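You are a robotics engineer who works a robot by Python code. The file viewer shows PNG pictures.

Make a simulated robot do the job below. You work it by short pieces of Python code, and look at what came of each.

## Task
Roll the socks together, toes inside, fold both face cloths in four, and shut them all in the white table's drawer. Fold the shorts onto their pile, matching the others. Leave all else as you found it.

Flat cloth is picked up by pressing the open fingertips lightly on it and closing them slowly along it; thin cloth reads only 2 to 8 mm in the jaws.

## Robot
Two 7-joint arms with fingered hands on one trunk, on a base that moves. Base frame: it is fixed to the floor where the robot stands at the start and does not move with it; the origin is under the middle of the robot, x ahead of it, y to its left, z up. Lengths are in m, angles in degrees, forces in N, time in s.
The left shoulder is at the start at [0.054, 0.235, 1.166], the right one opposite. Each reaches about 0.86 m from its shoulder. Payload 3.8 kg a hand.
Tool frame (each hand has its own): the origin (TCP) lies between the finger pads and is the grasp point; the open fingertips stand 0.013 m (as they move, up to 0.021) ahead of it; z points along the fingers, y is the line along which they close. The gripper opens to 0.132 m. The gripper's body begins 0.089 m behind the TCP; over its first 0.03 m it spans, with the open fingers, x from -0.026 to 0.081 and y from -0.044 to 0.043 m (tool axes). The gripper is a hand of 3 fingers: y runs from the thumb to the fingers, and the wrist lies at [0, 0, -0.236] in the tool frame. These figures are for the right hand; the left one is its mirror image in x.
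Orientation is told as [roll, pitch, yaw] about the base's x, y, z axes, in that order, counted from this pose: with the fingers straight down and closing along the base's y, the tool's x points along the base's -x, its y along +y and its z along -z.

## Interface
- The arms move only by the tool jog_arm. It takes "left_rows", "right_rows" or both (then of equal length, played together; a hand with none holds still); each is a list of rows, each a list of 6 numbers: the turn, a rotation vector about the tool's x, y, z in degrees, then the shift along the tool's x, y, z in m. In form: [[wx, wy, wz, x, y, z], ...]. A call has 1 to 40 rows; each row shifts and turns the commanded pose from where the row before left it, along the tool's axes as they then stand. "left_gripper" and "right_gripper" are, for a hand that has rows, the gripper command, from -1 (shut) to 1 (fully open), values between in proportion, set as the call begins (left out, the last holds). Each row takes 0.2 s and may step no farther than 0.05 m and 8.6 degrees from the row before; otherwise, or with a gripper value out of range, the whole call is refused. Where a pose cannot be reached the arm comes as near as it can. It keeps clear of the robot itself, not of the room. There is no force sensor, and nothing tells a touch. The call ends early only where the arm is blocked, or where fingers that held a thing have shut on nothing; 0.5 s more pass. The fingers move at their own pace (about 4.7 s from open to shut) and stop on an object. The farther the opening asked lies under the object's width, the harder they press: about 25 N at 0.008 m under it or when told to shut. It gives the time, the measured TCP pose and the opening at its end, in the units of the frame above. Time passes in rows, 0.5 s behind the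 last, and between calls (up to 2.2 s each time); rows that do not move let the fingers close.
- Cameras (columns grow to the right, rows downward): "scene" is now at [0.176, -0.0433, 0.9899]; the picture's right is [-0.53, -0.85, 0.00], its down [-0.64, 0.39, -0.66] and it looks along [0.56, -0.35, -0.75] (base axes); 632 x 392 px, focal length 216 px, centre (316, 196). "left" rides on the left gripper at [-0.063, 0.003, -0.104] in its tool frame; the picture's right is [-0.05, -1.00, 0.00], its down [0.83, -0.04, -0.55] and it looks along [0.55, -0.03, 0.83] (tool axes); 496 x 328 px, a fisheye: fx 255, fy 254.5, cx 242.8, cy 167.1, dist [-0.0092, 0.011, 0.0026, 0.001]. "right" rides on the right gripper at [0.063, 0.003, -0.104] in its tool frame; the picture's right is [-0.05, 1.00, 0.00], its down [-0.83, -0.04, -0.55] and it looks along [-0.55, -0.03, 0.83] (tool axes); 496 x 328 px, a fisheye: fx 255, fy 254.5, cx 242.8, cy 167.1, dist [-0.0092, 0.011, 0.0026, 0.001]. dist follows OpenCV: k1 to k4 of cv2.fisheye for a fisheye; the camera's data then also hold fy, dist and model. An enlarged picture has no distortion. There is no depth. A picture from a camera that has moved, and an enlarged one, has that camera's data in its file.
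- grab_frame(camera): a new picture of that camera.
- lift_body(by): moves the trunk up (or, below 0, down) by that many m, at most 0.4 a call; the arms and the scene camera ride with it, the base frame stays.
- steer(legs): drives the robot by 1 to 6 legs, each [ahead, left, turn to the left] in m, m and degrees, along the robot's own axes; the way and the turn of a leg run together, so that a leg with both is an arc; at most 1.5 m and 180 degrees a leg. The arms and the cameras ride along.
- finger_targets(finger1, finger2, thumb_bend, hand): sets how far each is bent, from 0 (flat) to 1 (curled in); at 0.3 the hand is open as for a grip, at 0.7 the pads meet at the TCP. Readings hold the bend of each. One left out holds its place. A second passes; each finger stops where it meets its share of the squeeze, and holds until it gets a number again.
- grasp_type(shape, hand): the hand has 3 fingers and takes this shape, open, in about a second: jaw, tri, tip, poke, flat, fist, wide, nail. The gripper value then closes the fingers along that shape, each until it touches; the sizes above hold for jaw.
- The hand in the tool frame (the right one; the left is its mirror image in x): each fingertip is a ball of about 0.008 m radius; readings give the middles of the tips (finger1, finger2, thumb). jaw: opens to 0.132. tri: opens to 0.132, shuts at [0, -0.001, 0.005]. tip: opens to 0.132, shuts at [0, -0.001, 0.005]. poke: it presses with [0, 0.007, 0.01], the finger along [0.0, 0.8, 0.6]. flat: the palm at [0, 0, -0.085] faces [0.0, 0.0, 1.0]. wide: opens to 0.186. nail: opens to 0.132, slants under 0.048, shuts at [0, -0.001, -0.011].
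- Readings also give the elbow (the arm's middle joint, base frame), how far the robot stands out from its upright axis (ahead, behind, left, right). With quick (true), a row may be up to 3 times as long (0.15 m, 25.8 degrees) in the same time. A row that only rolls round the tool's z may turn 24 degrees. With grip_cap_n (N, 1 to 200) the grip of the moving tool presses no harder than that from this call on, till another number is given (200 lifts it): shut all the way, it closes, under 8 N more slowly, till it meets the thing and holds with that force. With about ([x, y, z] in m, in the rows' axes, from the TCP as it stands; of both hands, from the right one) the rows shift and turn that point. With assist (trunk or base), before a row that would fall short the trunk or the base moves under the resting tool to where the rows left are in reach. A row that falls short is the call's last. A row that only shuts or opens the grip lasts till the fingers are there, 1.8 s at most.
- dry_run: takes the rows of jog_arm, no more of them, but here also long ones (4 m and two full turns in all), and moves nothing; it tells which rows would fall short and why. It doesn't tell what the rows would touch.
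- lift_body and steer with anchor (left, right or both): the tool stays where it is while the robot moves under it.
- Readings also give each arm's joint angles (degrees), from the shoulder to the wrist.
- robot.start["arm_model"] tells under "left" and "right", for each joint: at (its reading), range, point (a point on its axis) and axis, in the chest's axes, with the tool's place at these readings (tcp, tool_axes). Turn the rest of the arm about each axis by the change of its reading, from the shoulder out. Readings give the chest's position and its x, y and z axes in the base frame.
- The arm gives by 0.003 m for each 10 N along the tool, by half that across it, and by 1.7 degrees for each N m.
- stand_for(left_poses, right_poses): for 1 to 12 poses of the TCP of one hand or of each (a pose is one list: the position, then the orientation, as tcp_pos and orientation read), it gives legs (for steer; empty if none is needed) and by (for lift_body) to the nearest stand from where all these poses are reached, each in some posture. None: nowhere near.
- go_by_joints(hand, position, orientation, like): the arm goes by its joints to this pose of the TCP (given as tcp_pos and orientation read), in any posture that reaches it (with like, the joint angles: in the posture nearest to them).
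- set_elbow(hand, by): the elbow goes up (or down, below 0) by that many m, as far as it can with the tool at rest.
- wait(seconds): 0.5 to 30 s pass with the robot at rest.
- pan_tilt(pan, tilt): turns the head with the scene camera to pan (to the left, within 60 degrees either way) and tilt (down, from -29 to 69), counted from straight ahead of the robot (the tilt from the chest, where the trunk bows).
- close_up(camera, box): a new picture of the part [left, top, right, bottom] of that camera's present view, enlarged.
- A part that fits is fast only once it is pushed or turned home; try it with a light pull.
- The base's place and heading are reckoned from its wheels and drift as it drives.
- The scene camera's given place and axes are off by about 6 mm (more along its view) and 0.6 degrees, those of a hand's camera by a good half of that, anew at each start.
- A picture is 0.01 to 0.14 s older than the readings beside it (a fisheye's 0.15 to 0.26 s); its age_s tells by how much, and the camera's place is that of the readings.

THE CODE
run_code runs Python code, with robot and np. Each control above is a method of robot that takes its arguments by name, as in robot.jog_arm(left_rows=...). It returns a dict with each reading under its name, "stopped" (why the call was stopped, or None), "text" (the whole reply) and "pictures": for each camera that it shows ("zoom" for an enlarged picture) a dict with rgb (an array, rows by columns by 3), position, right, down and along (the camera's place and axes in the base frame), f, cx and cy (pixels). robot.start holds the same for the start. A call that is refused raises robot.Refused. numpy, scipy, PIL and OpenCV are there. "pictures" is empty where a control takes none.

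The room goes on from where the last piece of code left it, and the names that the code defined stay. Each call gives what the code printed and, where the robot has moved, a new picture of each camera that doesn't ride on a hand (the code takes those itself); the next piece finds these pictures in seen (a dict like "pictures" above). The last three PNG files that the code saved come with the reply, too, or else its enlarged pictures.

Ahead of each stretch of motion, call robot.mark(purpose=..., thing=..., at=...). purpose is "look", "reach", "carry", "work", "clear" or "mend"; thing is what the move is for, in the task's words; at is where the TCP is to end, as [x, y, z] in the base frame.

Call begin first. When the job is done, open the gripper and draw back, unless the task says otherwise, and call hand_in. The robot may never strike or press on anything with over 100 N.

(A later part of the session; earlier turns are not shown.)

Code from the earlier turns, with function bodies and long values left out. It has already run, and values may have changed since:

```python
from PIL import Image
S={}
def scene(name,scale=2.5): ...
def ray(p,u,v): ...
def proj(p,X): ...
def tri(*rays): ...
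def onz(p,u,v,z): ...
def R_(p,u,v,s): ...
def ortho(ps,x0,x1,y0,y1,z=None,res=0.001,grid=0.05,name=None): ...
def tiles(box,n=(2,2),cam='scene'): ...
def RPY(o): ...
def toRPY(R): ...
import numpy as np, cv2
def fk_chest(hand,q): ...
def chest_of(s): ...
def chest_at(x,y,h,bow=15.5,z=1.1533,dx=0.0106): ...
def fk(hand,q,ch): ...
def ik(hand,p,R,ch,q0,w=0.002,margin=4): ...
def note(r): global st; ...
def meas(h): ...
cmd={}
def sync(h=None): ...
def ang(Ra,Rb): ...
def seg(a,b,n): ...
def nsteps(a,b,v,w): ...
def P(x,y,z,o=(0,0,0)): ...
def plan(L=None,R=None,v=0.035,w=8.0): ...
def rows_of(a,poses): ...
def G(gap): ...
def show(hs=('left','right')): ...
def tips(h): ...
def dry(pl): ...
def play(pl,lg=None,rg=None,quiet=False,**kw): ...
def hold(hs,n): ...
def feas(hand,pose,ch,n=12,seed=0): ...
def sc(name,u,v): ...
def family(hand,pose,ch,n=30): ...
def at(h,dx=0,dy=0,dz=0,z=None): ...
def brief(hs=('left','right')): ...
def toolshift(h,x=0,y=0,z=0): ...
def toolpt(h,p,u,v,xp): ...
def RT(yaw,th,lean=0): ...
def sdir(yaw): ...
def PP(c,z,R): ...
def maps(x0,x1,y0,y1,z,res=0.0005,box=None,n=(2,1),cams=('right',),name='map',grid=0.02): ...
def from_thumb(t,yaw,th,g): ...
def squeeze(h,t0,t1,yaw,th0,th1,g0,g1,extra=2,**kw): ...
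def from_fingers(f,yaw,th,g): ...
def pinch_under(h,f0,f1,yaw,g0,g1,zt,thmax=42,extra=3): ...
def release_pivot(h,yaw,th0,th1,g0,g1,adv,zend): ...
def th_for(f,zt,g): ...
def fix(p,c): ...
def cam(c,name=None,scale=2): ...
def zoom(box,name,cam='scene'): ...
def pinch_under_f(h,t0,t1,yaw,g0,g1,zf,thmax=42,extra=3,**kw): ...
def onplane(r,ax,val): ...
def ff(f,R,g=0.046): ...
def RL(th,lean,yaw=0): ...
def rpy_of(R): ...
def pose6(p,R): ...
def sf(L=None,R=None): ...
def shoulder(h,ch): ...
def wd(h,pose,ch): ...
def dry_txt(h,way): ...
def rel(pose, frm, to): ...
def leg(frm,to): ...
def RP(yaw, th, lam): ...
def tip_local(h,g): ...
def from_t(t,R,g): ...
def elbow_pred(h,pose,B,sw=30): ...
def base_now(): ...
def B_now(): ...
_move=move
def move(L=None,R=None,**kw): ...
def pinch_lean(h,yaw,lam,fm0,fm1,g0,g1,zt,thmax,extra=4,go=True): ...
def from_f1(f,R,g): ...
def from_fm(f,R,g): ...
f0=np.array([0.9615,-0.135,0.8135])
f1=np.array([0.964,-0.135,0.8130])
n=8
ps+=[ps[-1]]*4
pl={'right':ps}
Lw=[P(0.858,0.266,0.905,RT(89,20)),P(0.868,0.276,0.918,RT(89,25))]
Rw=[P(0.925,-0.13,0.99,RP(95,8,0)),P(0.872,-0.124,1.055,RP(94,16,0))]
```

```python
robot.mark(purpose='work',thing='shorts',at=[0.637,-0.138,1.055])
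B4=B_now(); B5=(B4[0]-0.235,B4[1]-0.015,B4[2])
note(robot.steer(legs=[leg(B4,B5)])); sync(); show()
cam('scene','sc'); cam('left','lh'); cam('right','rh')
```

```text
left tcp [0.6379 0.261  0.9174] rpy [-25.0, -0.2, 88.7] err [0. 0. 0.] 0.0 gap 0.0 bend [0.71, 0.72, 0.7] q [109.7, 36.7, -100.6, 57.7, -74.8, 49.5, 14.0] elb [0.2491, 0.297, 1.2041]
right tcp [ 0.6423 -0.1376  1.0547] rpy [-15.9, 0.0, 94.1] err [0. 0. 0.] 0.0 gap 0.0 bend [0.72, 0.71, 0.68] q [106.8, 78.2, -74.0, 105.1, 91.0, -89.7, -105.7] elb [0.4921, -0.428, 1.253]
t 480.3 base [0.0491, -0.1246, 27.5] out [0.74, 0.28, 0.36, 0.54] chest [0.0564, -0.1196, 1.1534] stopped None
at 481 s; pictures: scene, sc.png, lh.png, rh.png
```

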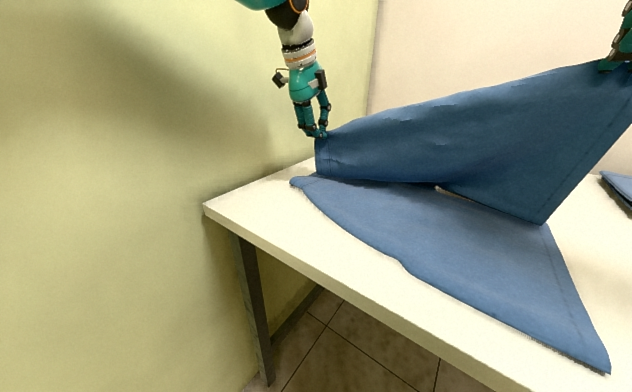

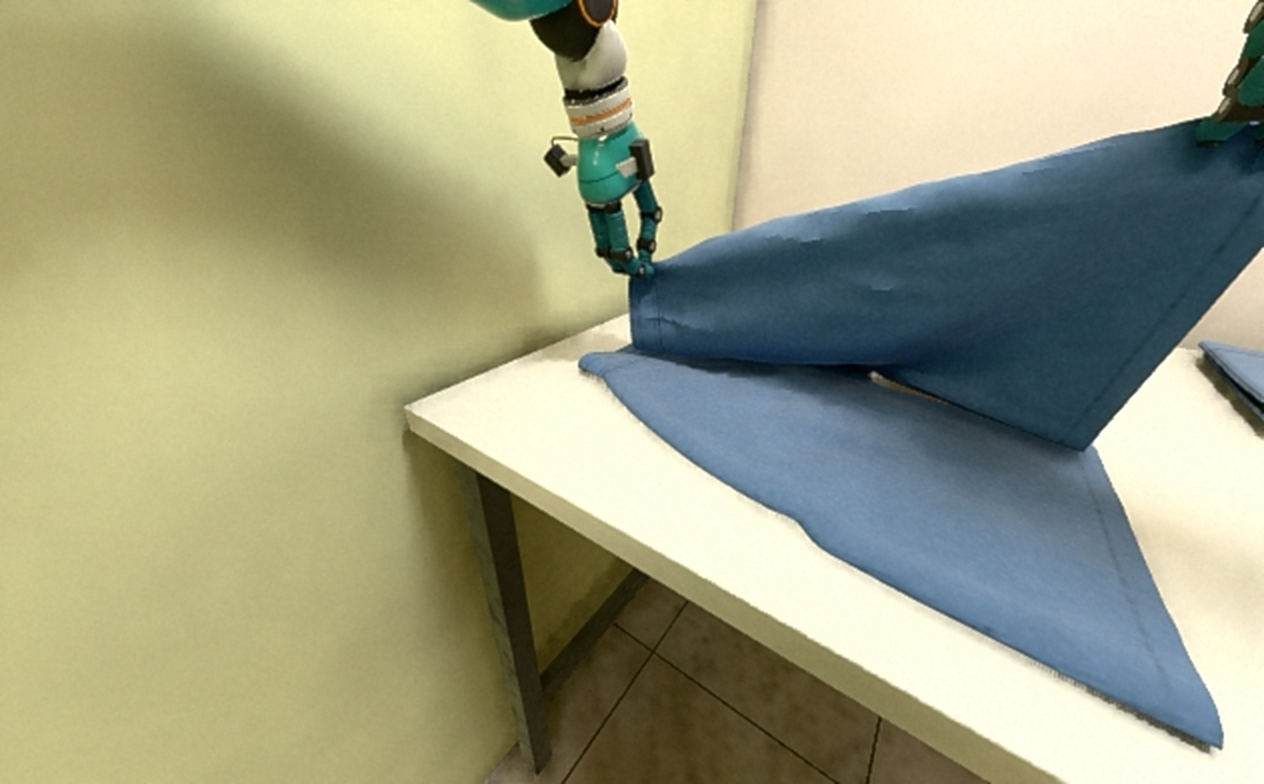

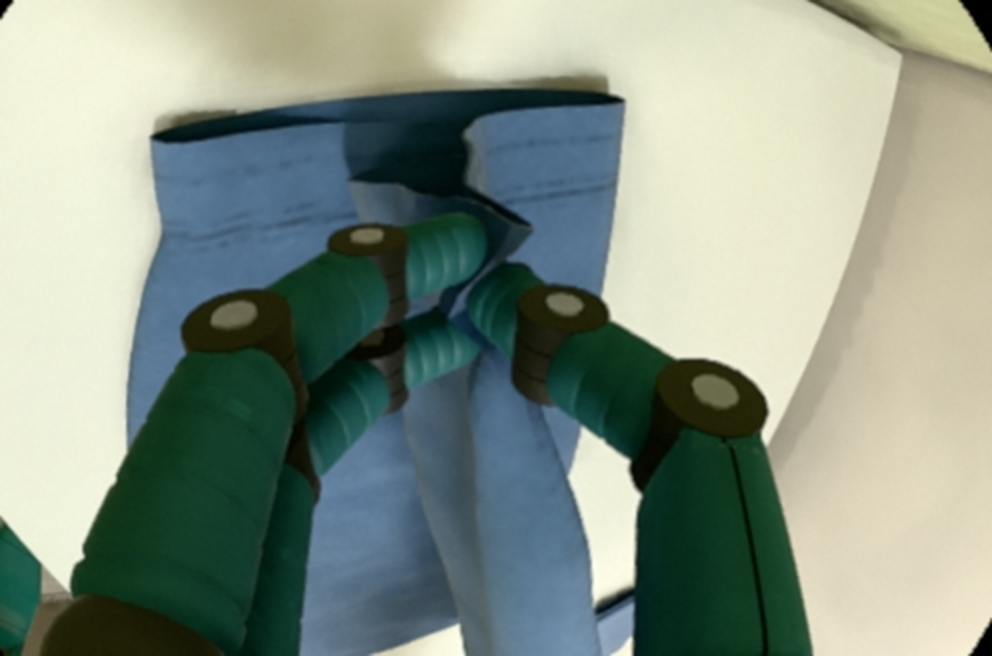

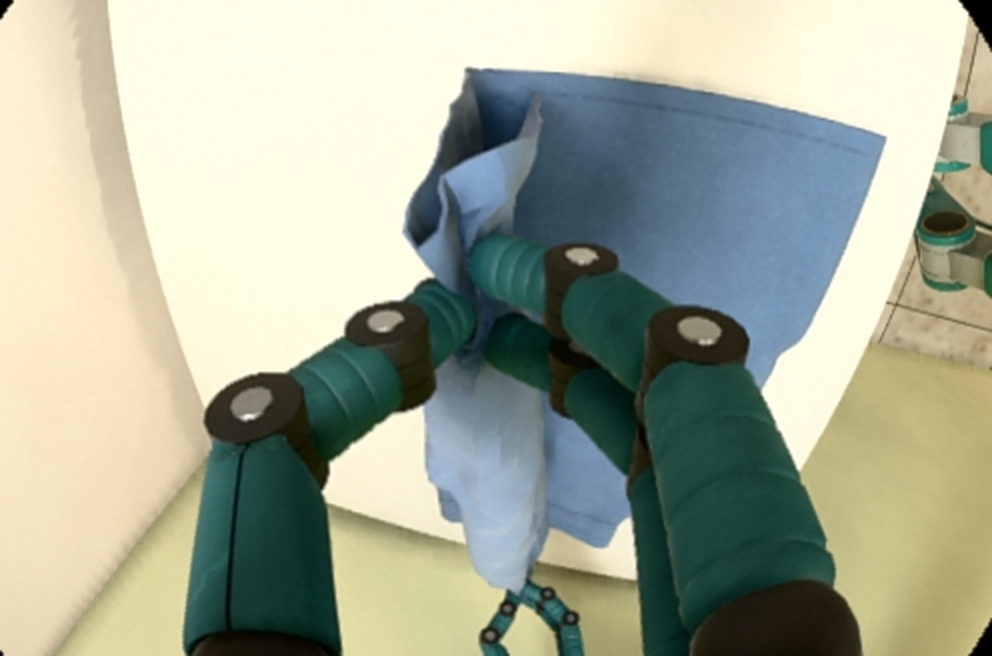

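```python
print('near hem outer',tri(R_(S['sc'],1222,745,2),R_(S['rh'],886,138,2)),onz(S['rh'],886/2,138/2,0.81))
print('near inner',onz(S['rh'],468/2,69/2,0.809),onz(S['sc'],1095/2,447/2,0.809))
print('hanging inner',tri(R_(S['sc'],1085,449,2),R_(S['rh'],470,72,2)))
print('band top corner',tri(R_(S['sc'],580,363,2),R_(S['lh'],151,138,2)),'band low',tri(R_(S['sc'],604,376,2),R_(S['lh'],161,234,2)))
print('centre top',onz(S['lh'],624/2,101/2,0.82))
print('seam notch',tri(R_(S['sc'],797,521,2),R_(S['rh'],778,355,2)))
print('held tip L',cmd['left'][0])
a=ortho(S['rh'],0.38,0.80,-0.22,0.34,z=0.81,res=0.001,grid=0.05); b=ortho(S['lh'],0.38,0.80,-0.22,0.34,z=0.812,res=0.001,grid=0.05)
Image.fromarray(np.hstack([a,b])).save('map.png')
```

```text
near hem outer (array([ 0.4354, -0.1703,  0.8075]), [0.0021, 0.0021]) [ 0.4351 -0.1721  0.81  ]
near inner [ 0.7264 -0.1709  0.809 ] [ 0.6932 -0.1652  0.809 ]
hanging inner (array([ 0.7309, -0.1691,  0.7888]), [0.002, 0.002])
band top corner (array([0.5555, 0.2951, 0.8183]), [0.0017, 0.0017]) band low (array([0.5507, 0.256 , 0.8142]), [0.0017, 0.0017])
centre top [0.7602 0.2943 0.82  ]
seam notch (array([0.4644, 0.0164, 0.8061]), [0.0007, 0.0007])
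held tip L [0.6379 0.261  0.9174]
at 481 s; pictures: map.png
```

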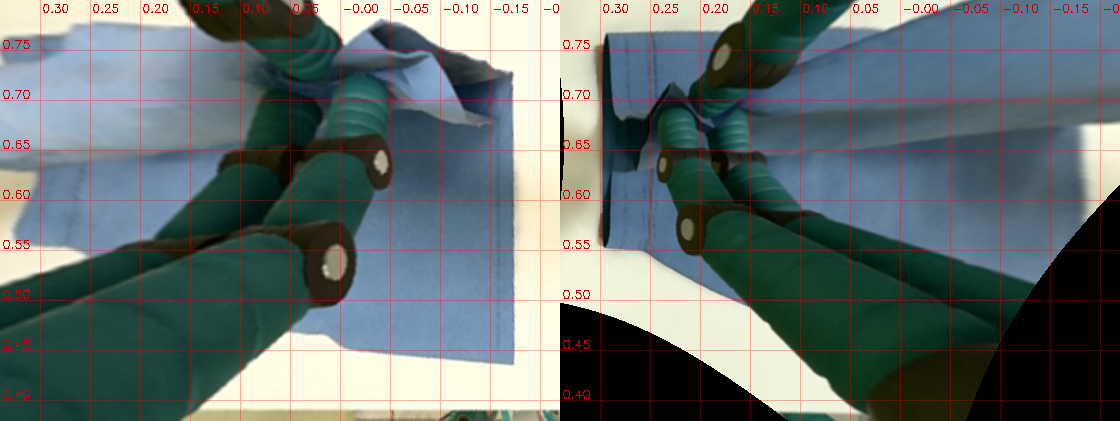

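```python
Lw=[P(0.618,0.264,0.897,RP(89,24,4)),P(0.594,0.267,0.868,RP(89,23,8)),P(0.578,0.268,0.842,RP(89,22,10))]
Rw=[P(0.565,-0.138,0.99,RP(92,24,0)),P(0.503,-0.138,0.91,RP(90,30,0)),P(0.470,-0.137,0.845,RP(88,32,0))]
print([elbow_pred('left',p_,B_now())[1][1].round(3) for p_ in Lw])
robot.mark(purpose='work',thing='shorts',at=[0.468,-0.137,0.83])
move(L=Lw,R=Rw,v=0.025)
cam('scene','sc'); cam('left','lh'); cam('right','rh')
```

```text
[np.float64(0.307), np.float64(0.315), np.float64(0.319)]
DRY(13): every row is in reach
left tcp [0.5772 0.2673 0.8432] rpy [-22.4, -9.2, 92.7] err [-0.0008 -0.0007  0.0012] 0.1 gap 0.0 bend [0.71, 0.71, 0.7] q [110.9, 38.4, -113.5, 75.4, -93.3, 43.8, 40.9] elb [0.2421, 0.306, 1.2079]
right tcp [ 0.4693 -0.1364  0.8453] rpy [-31.9, -0.2, 87.9] err [-0.0007  0.0006  0.0003] 0.2 gap 0.0 bend [0.72, 0.71, 0.68] q [85.3, 58.8, -91.5, 142.9, 43.0, -99.9, -44.0] elb [0.5214, -0.36, 1.1251]
t 483.6 base [0.0489, -0.1246, 27.5] out [0.69, 0.28, 0.37, 0.5] chest [0.0556, -0.1198, 1.1536] stopped None
at 484 s; pictures: scene, sc.png, lh.png, rh.png
```

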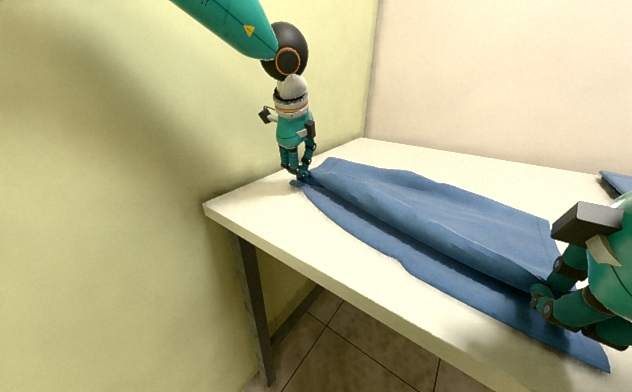

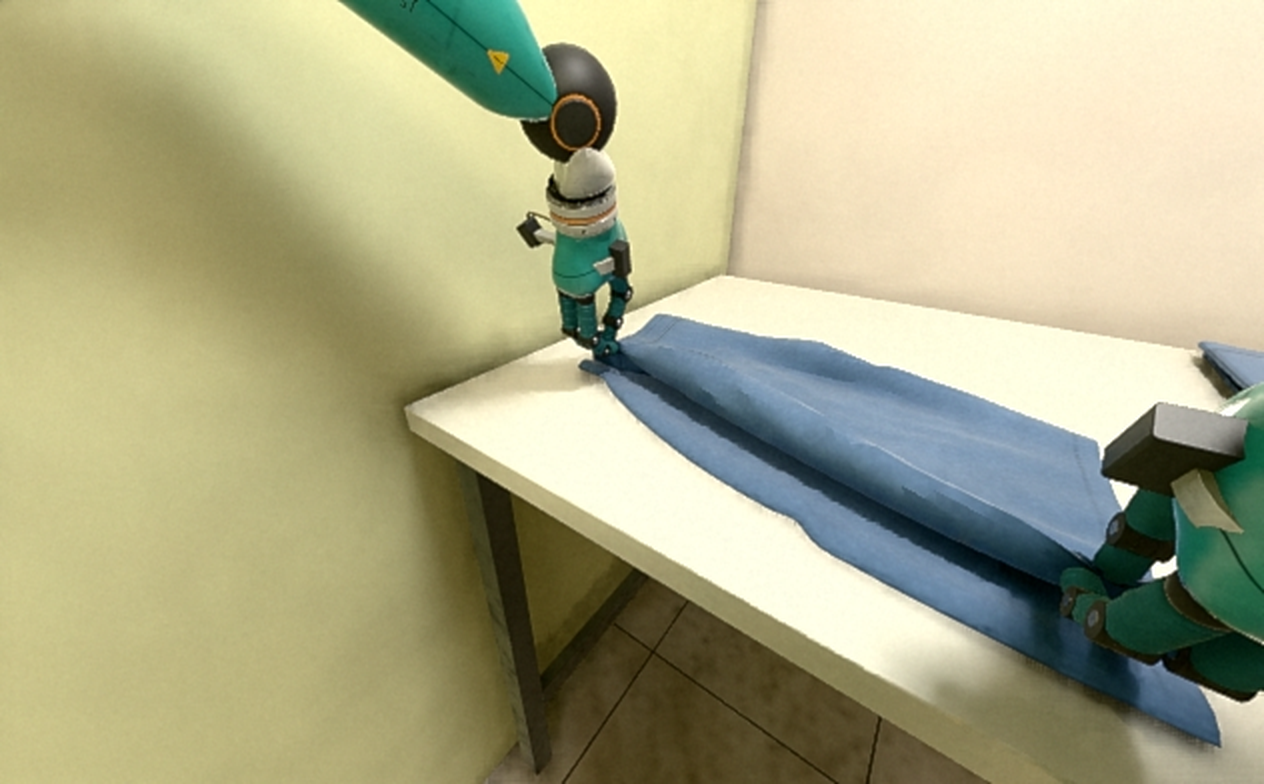

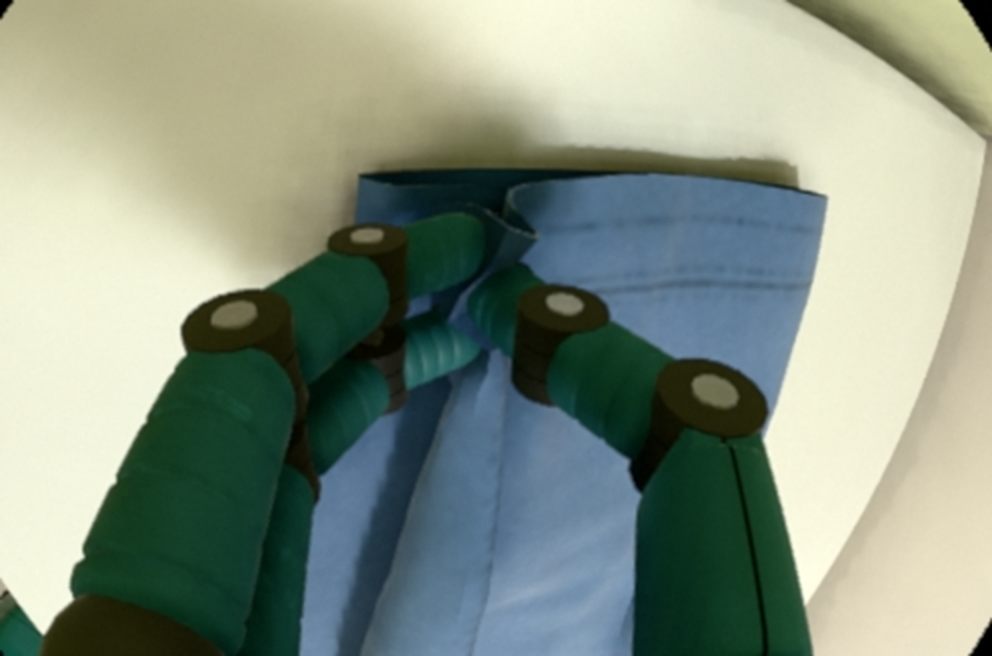

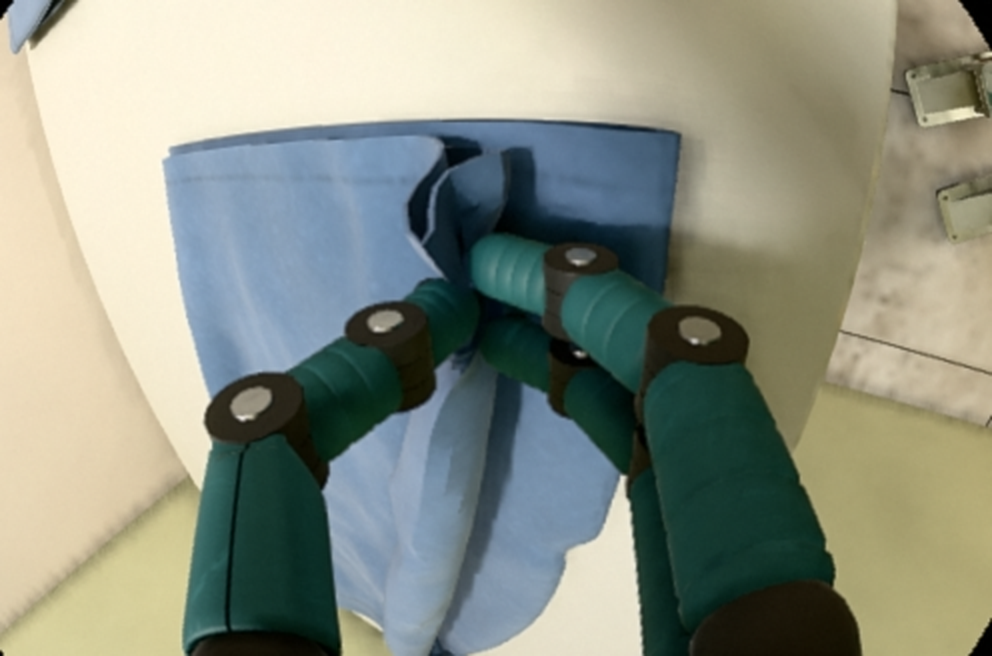

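```python
def sweep(h,yaw,th0,th1,lam0,lam1,g1,adv,zend,n):
    p,R=cmd[h]; t0=p+R@np.array([0,-0.009,0.004]); t1=t0+sdir(yaw)*adv; t1[2]=zend; ps=[]
    for k in range(1,n+1):
        s=k/n; g=float(np.clip((k-2)*0.0056,0,g1)); R=RP(yaw,th0+(th1-th0)*s,lam0+(lam1-lam0)*s)
        t=t0+(t1-t0)*np.array([s**1.5,s**1.5,min(1,s*1.6)])
        ps.append(from_t(t,R,g))
    print(h,t0,t1,[round((p+R@np.array([0,np.clip((k-1)*0.0056,0,g1)/2+0.008,0.005]))[2],3) for k,(p,R) in enumerate(ps)])
    return ps
pl={'left':sweep('left',89,22,2,10,8,0.03,0.032,0.828,10),'right':sweep('right',88,32,2,0,0,0.03,0.042,0.823,10)}
print([elbow_pred('left',p_,B_now())[1][1].round(3) for p_ in pl['left']])
robot.mark(purpose='clear',thing='shorts',at=[0.41,-0.14,0.86])
if dry(pl): play(pl,lg=G(0.03),rg=G(0.03))
cam('scene','sc'); cam('left','lh'); cam('right','rh')
```

```text
left [0.5878 0.2685 0.8417] [0.5558 0.2691 0.828 ] [np.float64(0.833), np.float64(0.831), np.float64(0.828), np.float64(0.825), np.float64(0.823), np.float64(0.821), np.float64(0.821), np.float64(0.822), np.float64(0.824), np.float64(0.825)]
right [ 0.4797 -0.1373  0.8464] [ 0.4378 -0.1359  0.823 ] [np.float64(0.834), np.float64(0.831), np.float64(0.825), np.float64(0.821), np.float64(0.817), np.float64(0.813), np.float64(0.813), np.float64(0.815), np.float64(0.818), np.float64(0.82)]
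[np.float64(0.314), np.float64(0.311), np.float64(0.309), np.float64(0.308), np.float64(0.306), np.float64(0.305), np.float64(0.305), np.float64(0.303), np.float64(0.3), np.float64(0.298)]
DRY(10): every row is in reach
left tcp [0.5314 0.2693 0.8315] rpy [-1.9, -8.0, 89.4] err [-0.0003  0.0004  0.0004] 0.2 gap 0.0319 bend [0.61, 0.61, 0.6] q [108.2, 34.1, -109.1, 63.1, -75.5, 64.0, 20.3] elb [0.2551, 0.2902, 1.188]
right tcp [ 0.4139 -0.1346  0.8263] rpy [-2.3, -0.3, 87.8] err [0.0002 0.0004 0.0001] 0.5 gap 0.0313 bend [0.61, 0.61, 0.61] q [83.8, 66.9, -84.4, 136.8, 70.8, -76.9, -59.5] elb [0.5131, -0.402, 1.1429]
t 486.1 base [0.0489, -0.1246, 27.5] out [0.67, 0.28, 0.35, 0.53] chest [0.0557, -0.1198, 1.1535] stopped None
at 486 s; pictures: scene, sc.png, lh.png, rh.png
```

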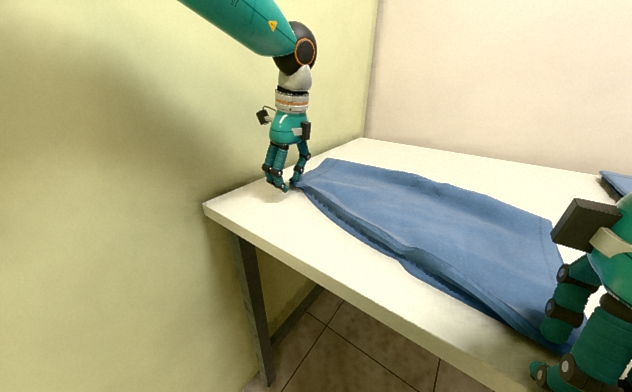

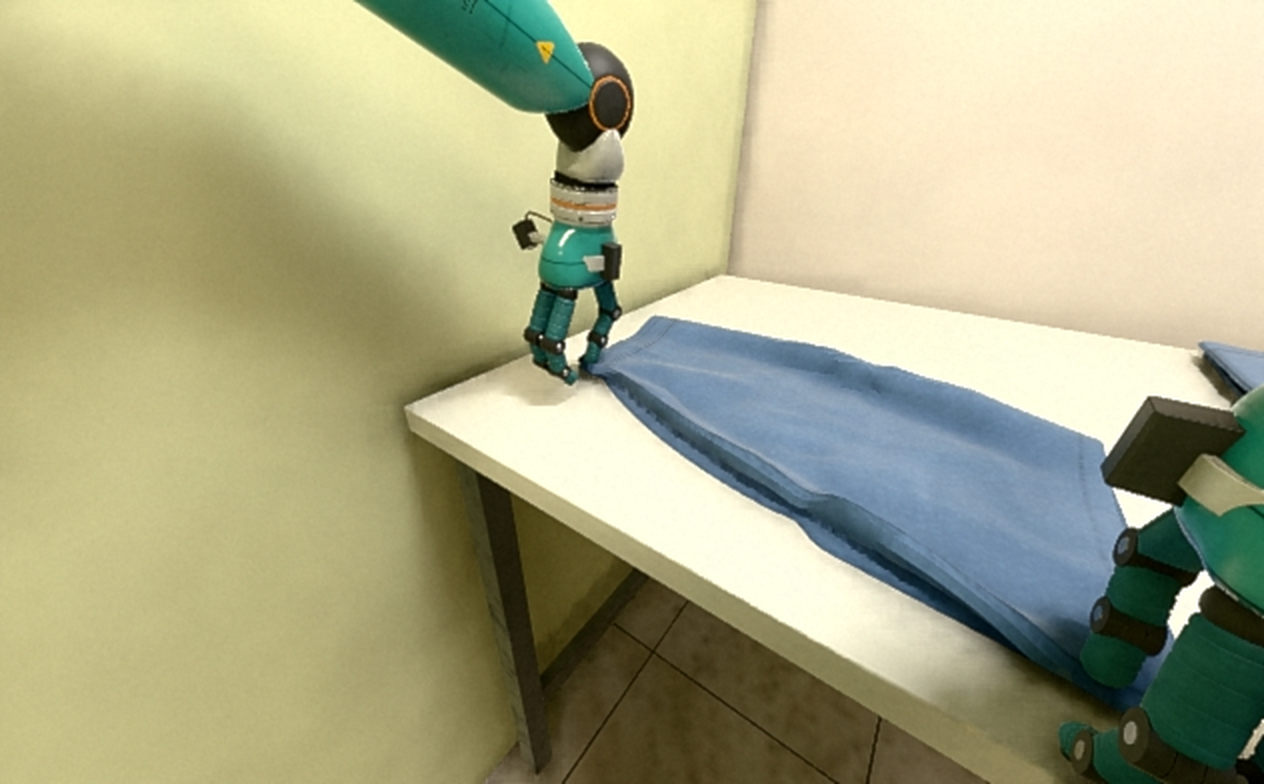

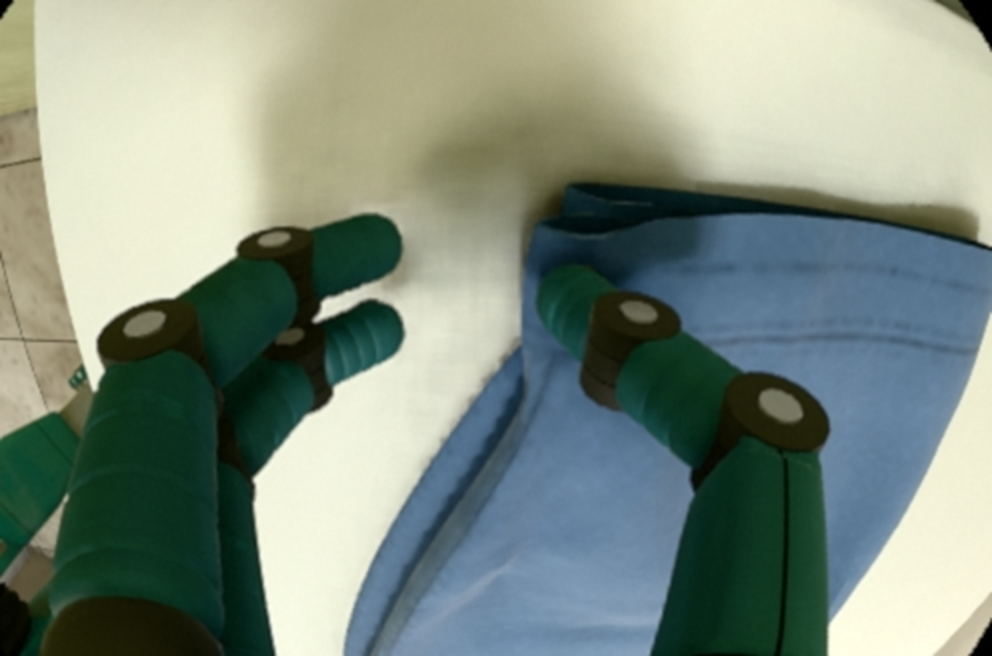

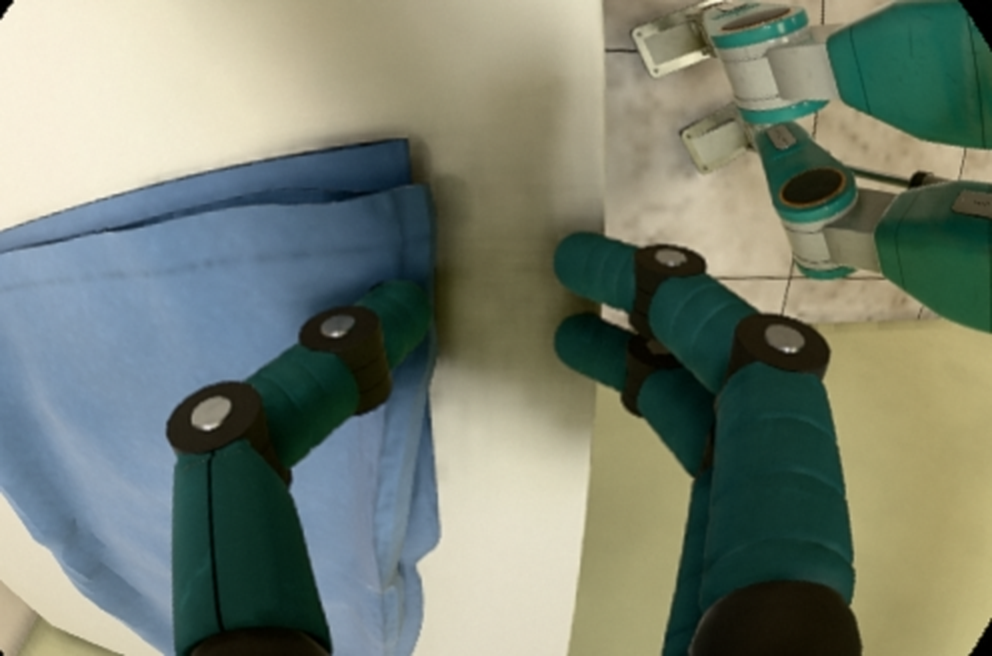

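```python
robot.mark(purpose='reach',thing='shorts',at=[0.657,0.27,0.825])
Lw=[P(0.54,0.266,0.865,RP(80,2,6)),P(0.585,0.245,0.91,RP(45,0,4))]
Rw=[P(0.416,-0.145,0.865,RP(80,2,0)),P(0.45,-0.215,0.925,RP(40,0,0))]
move(L=Lw,R=Rw,v=0.03,lg=G(0.05),rg=G(0.06))
cam('scene','sc'); cam('left','lh'); cam('right','rh')
```

```text
DRY(8): every row is in reach
left tcp [0.5849 0.2455 0.9113] rpy [-0.1, -4.0, 45.0] err [-0.0001  0.0005  0.0013] 0.1 gap 0.0508 bend [0.55, 0.55, 0.54] q [110.2, 26.8, -98.4, 42.9, -70.8, 76.4, -35.7] elb [0.278, 0.25, 1.1929]
right tcp [ 0.4493 -0.2144  0.9251] rpy [0.0, -0.3, 40.1] err [-0.0007  0.0006  0.0001] 0.3 gap 0.0594 bend [0.52, 0.52, 0.52] q [87.6, 92.6, -73.2, 141.2, 93.0, -77.7, -33.6] elb [0.4521, -0.5079, 1.222]
t 488.3 base [0.0489, -0.1245, 27.5] out [0.72, 0.28, 0.31, 0.6] chest [0.0555, -0.1195, 1.1535] stopped None
at 488 s; pictures: scene, sc.png, lh.png, rh.png
```

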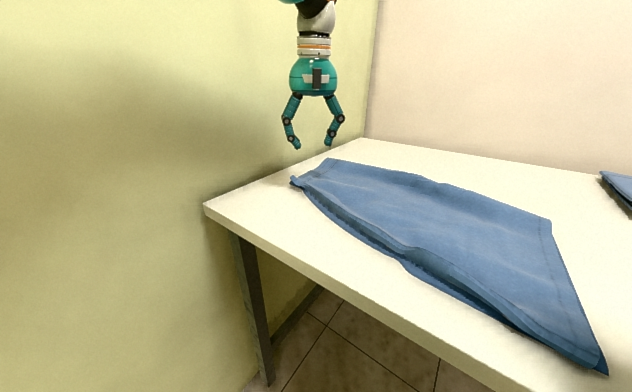

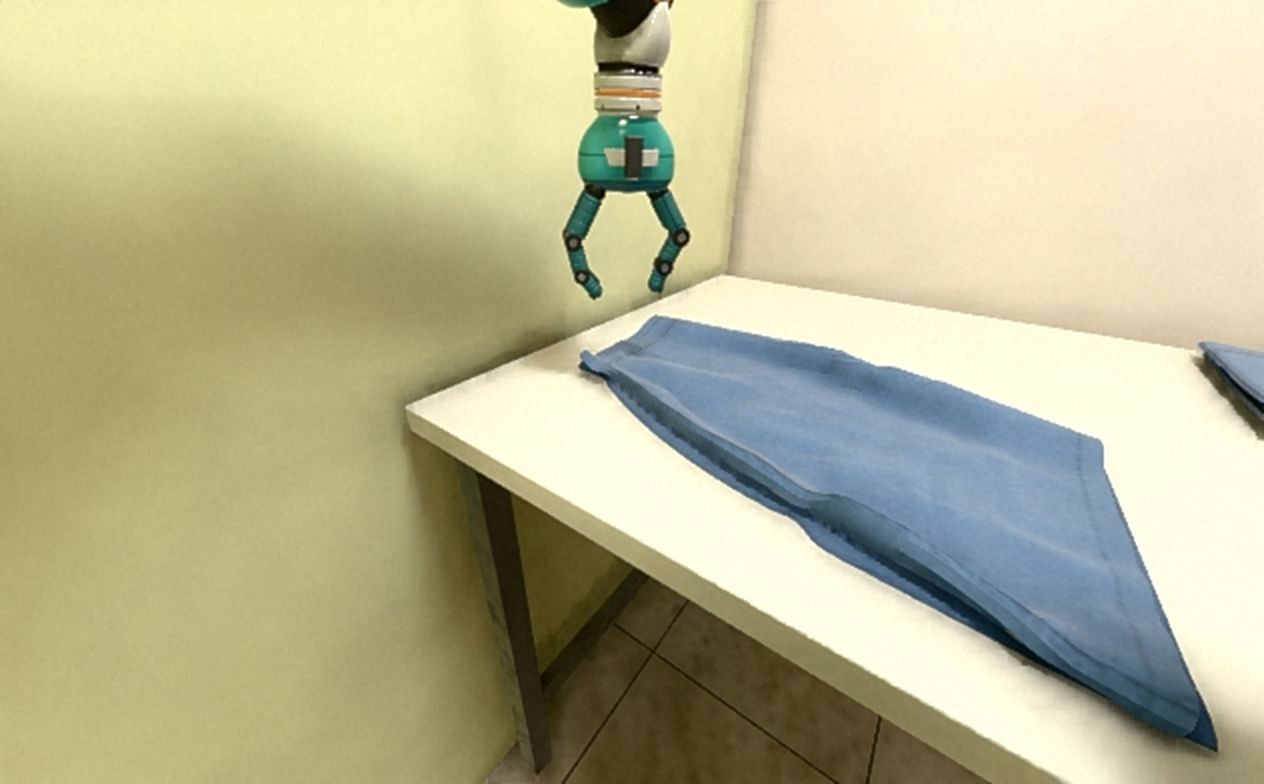

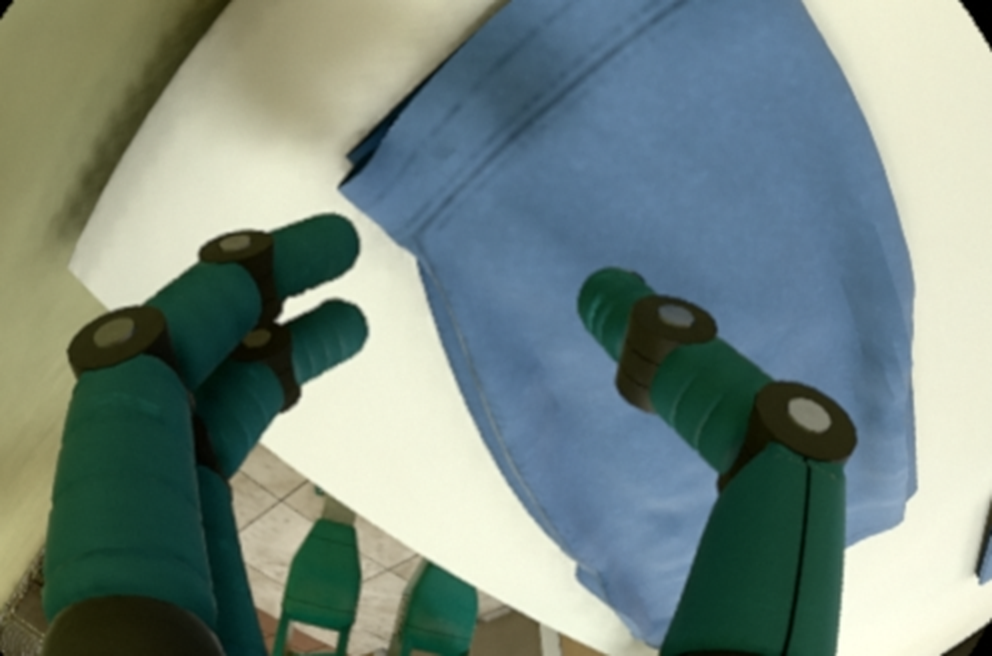

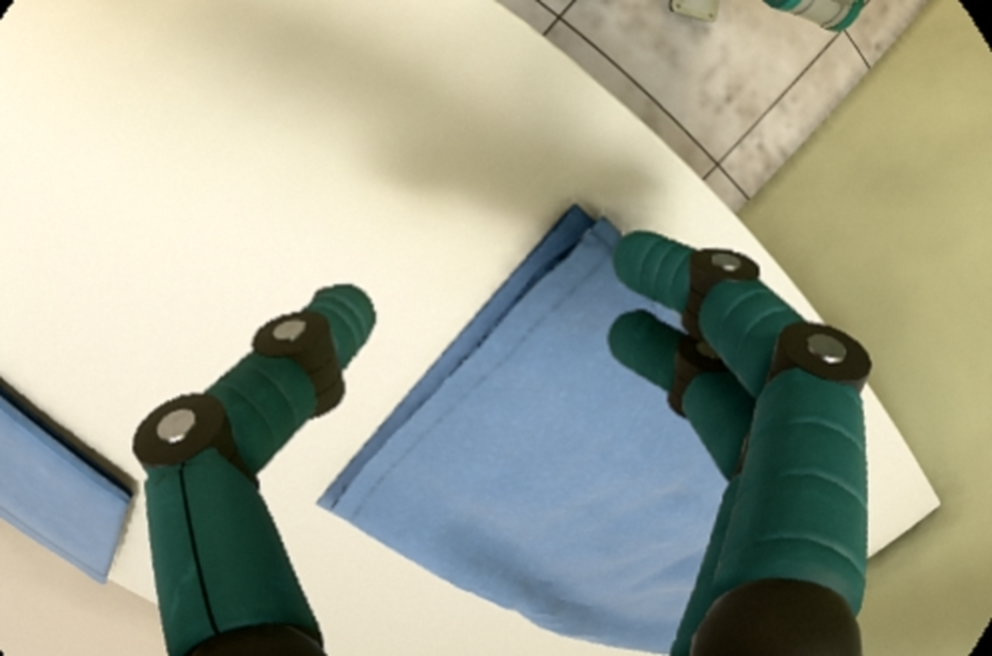

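```python
B5=B_now(); B6=(0.14,-0.195,3.0)
print([elbow_pred('left',cmd['left'],tuple(np.array(B5)*(1-s)+np.array(B6)*s))[1][1].round(3) for s in np.linspace(0,1,6)])
note(robot.steer(legs=[leg(B5,B6)],anchor='left')); sync(); show()
```

```text
[np.float64(0.252), np.float64(0.285), np.float64(0.306), np.float64(0.318), np.float64(0.324), np.float64(0.324)]
left tcp [0.5751 0.2534 0.9106] rpy [-0.1, -4.2, 46.0] err [0. 0. 0.] 0.0 gap 0.0508 bend [0.55, 0.55, 0.54] q [110.8, 90.8, -109.5, 102.2, -80.6, 66.2, -18.0] elb [0.298, 0.33, 1.2531]
right tcp [ 0.4715 -0.4384  0.925 ] rpy [0.0, -0.3, 16.9] err [0. 0. 0.] 0.0 gap 0.0594 bend [0.52, 0.52, 0.52] q [87.8, 92.7, -73.0, 141.3, 93.2, -77.8, -33.6] elb [0.3579, -0.7088, 1.222]
t 492.4 base [0.1345, -0.1976, 4.3] out [0.53, 0.28, 0.59, 0.6] chest [0.1477, -0.1953, 1.1527] stopped None
at 492 s; pictures: scene
```

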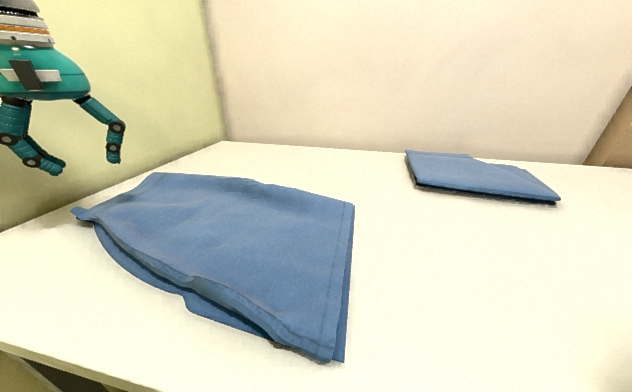

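```python
Lw=[P(0.63,0.252,0.90,RP(25,0,2)),P(0.659,0.266,0.878,RP(0,4,0))]
pl=plan(L=Lw,v=0.03,w=8); print([elbow_pred('left',p_,B_now())[1][1].round(3) for p_ in pl['left']])
_move(L=Lw,v=0.03)
cam('scene','sc'); cam('left','lh')
a=ortho(S['lh'],0.40,0.82,-0.22,0.34,z=0.816,res=0.001,grid=0.05); b=ortho(S['sc'],0.40,0.82,-0.22,0.34,z=0.812,res=0.001,grid=0.05)
Image.fromarray(np.hstack([a,b])).save('map.png')
```

```text
[np.float64(0.318), np.float64(0.312), np.float64(0.304), np.float64(0.302), np.float64(0.299), np.float64(0.295), np.float64(0.29)]
DRY(7): every row is in reach
left tcp [0.6595 0.2665 0.877 ] rpy [-4.2, 0.1, 0.1] err [ 0.0005  0.0005 -0.001 ] 0.2 gap 0.0508 bend [0.55, 0.55, 0.54] q [98.6, 74.4, -100.3, 69.8, -66.4, 69.5, -83.6] elb [0.3761, 0.295, 1.206]
t 494.2 base [0.1346, -0.1975, 4.3] out [0.64, 0.28, 0.55, 0.6] chest [0.1481, -0.1949, 1.1526] stopped None
at 494 s; pictures: scene, sc.png, lh.png, map.png
```

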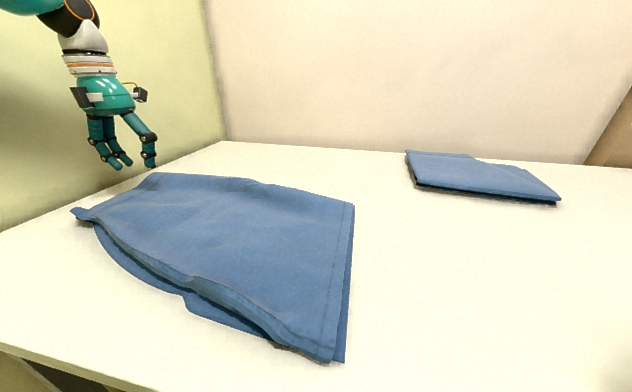

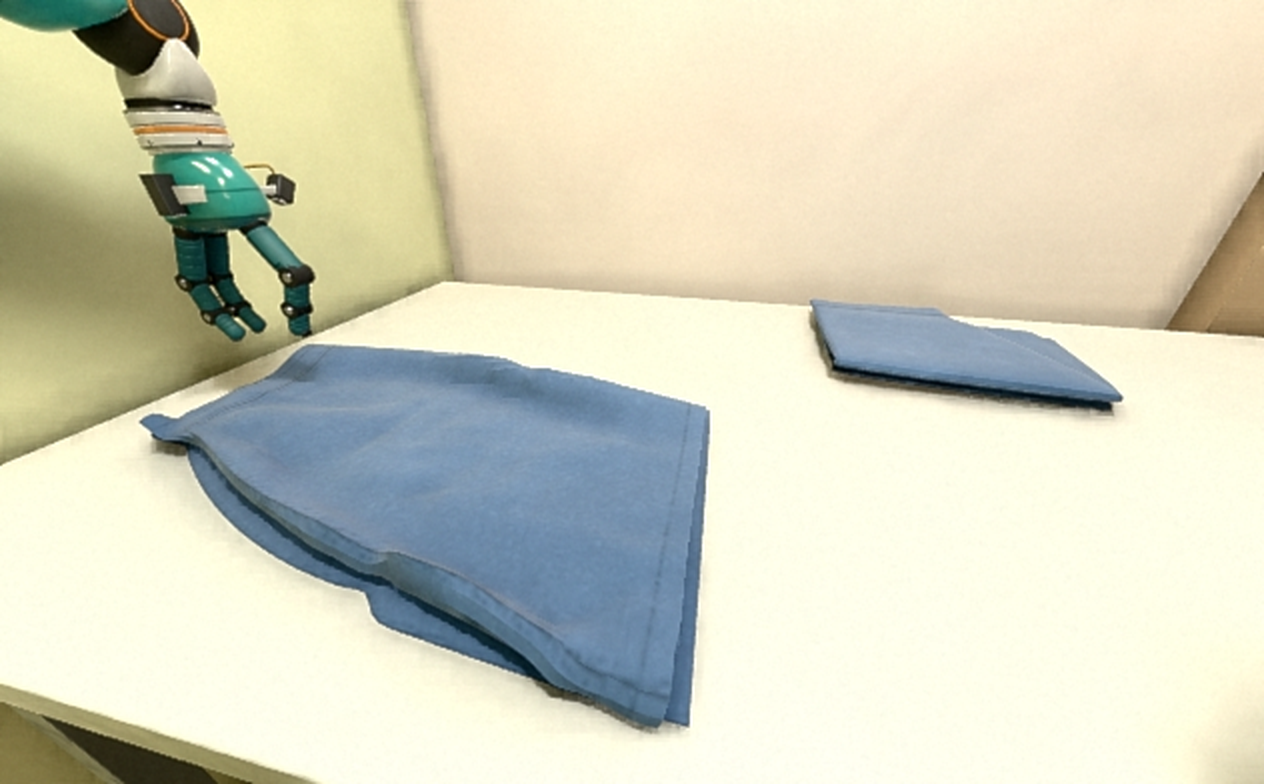

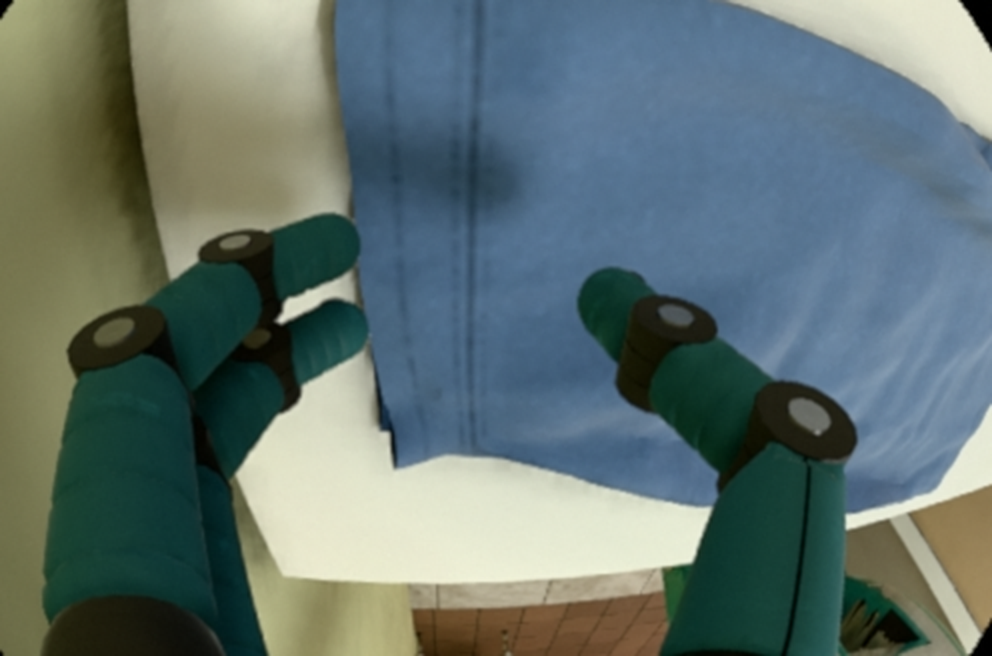

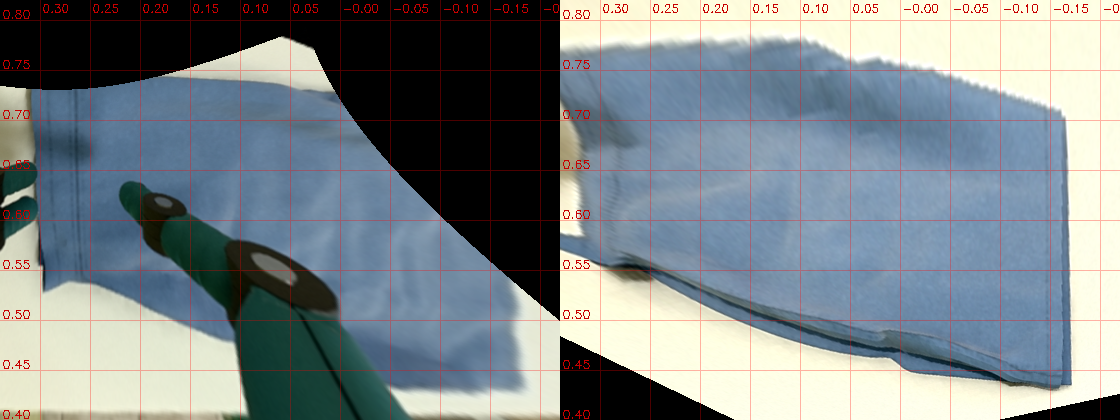

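```python
Rl=RP(-1,6,0)
dn=from_t([0.649,0.256,0.8165],Rl,0.05)
print(elbow_pred('left',dn,B_now()), elbow_pred('left',from_t([0.649,0.258,0.8165],RP(-1,15,0),0.0),B_now()))
move(L=[from_t([0.65,0.256,0.842],Rl,0.05),dn],v=0.014,quiet=True)
brief(['left']); print(tips('left'))
cam('left','lh'); zoom([40,140,200,240],'z')
```

```text
(np.float64(0.5628906815125515), array([0.3753, 0.2953, 1.1731]), np.float64(0.3043435853615968)) (np.float64(0.5710745355438361), array([0.3763, 0.2946, 1.1658]), np.float64(0.3024506853974361))
DRY(6): every row is in reach
left z 0.8177 err [0.0008 0.0004 0.0008] gap 0.0508 tipsz [0.0052 0.0053 0.0028] tipsy [ 0.0334  0.0337 -0.034 ] rpy [-6.0, -0.1, -1.2]
[[0.6631 0.323  0.8091]
 [0.6394 0.3238 0.8089]
 [0.6495 0.2565 0.8185]]
at 496 s; pictures: scene, lh.png, z.png
```

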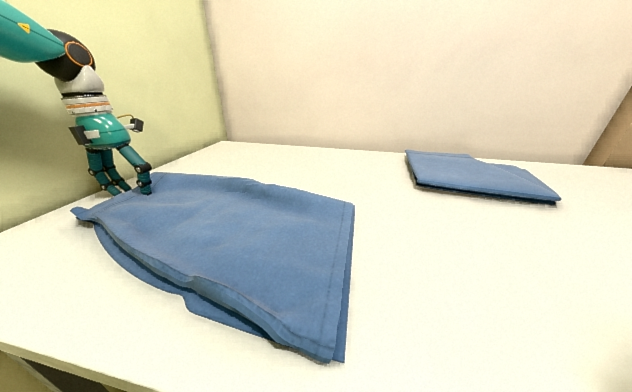

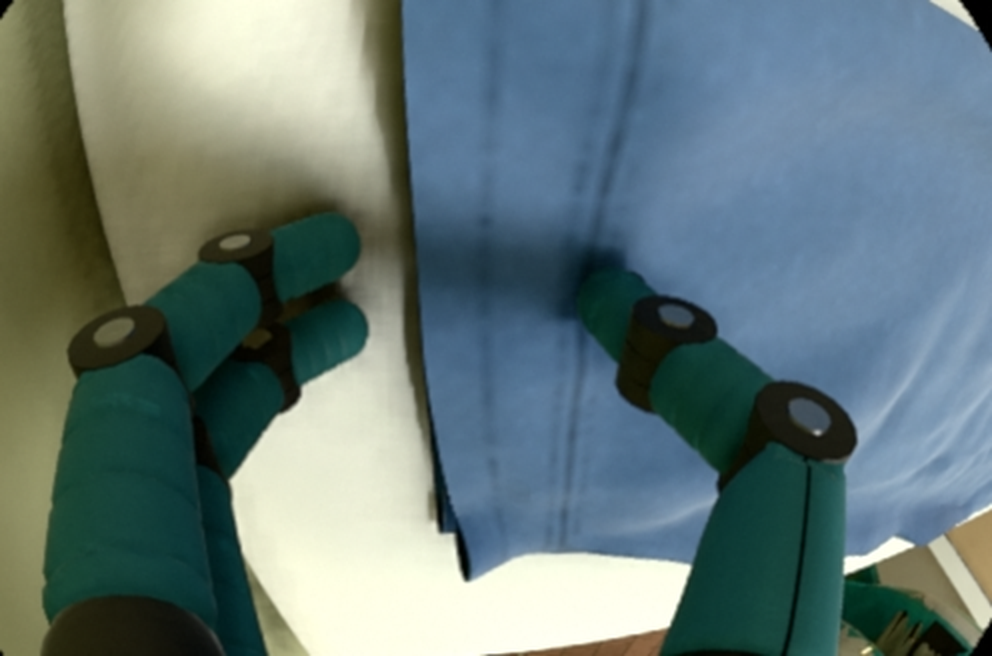

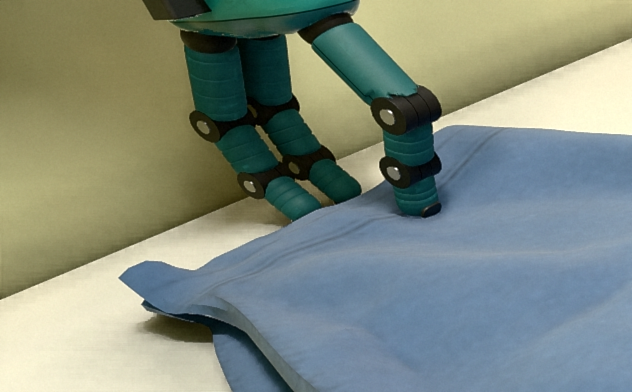

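```python
t0=np.array([0.649,0.256,0.8135]); t1=np.array([0.649,0.258,0.8135])
ps=[]; n=9
for k in range(1,n+1):
    s=k/n; g=0.05*(1-s); t=t0+(t1-t0)*s
    th=min(16,np.degrees(np.arcsin((t[2]-0.8075)/(g+0.017))))
    ps.append(from_t(t,RP(-1,th,0),g))
ps+=[ps[-1]]*4
pl={'left':ps}
if dry(pl): play(pl,lg=G(0.0))
brief(['left']); print(tips('left'))
cam('left','lh'); zoom([40,140,200,240],'z'); zoom([160,70,320,230],'z1',cam='left')
```

```text
DRY(13): every row is in reach
left tcp [0.6508 0.2686 0.8175] rpy [-16.0, -0.1, -0.9] err [0.0016 0.0008 0.0026] 0.1 gap 0.0032 bend [0.71, 0.67, 0.67] q [86.9, 71.4, -95.7, 58.9, -53.1, 67.1, -99.8] elb [0.3779, 0.297, 1.159]
t 498.9 base [0.1346, -0.1975, 4.3] out [0.63, 0.28, 0.56, 0.6] chest [0.1477, -0.1951, 1.1526] stopped None
left z 0.8175 err [0.0016 0.0008 0.0026] gap 0.0032 tipsz [0.0066 0.0056 0.0049] tipsy [ 0.0044  0.012  -0.0172] rpy [-16.0, -0.1, -0.9]
[[0.6623 0.2708 0.81  ]
 [0.6398 0.2788 0.8088]
 [0.6503 0.2507 0.8175]]
at 499 s; pictures: scene, lh.png, z.png, z1.png
```

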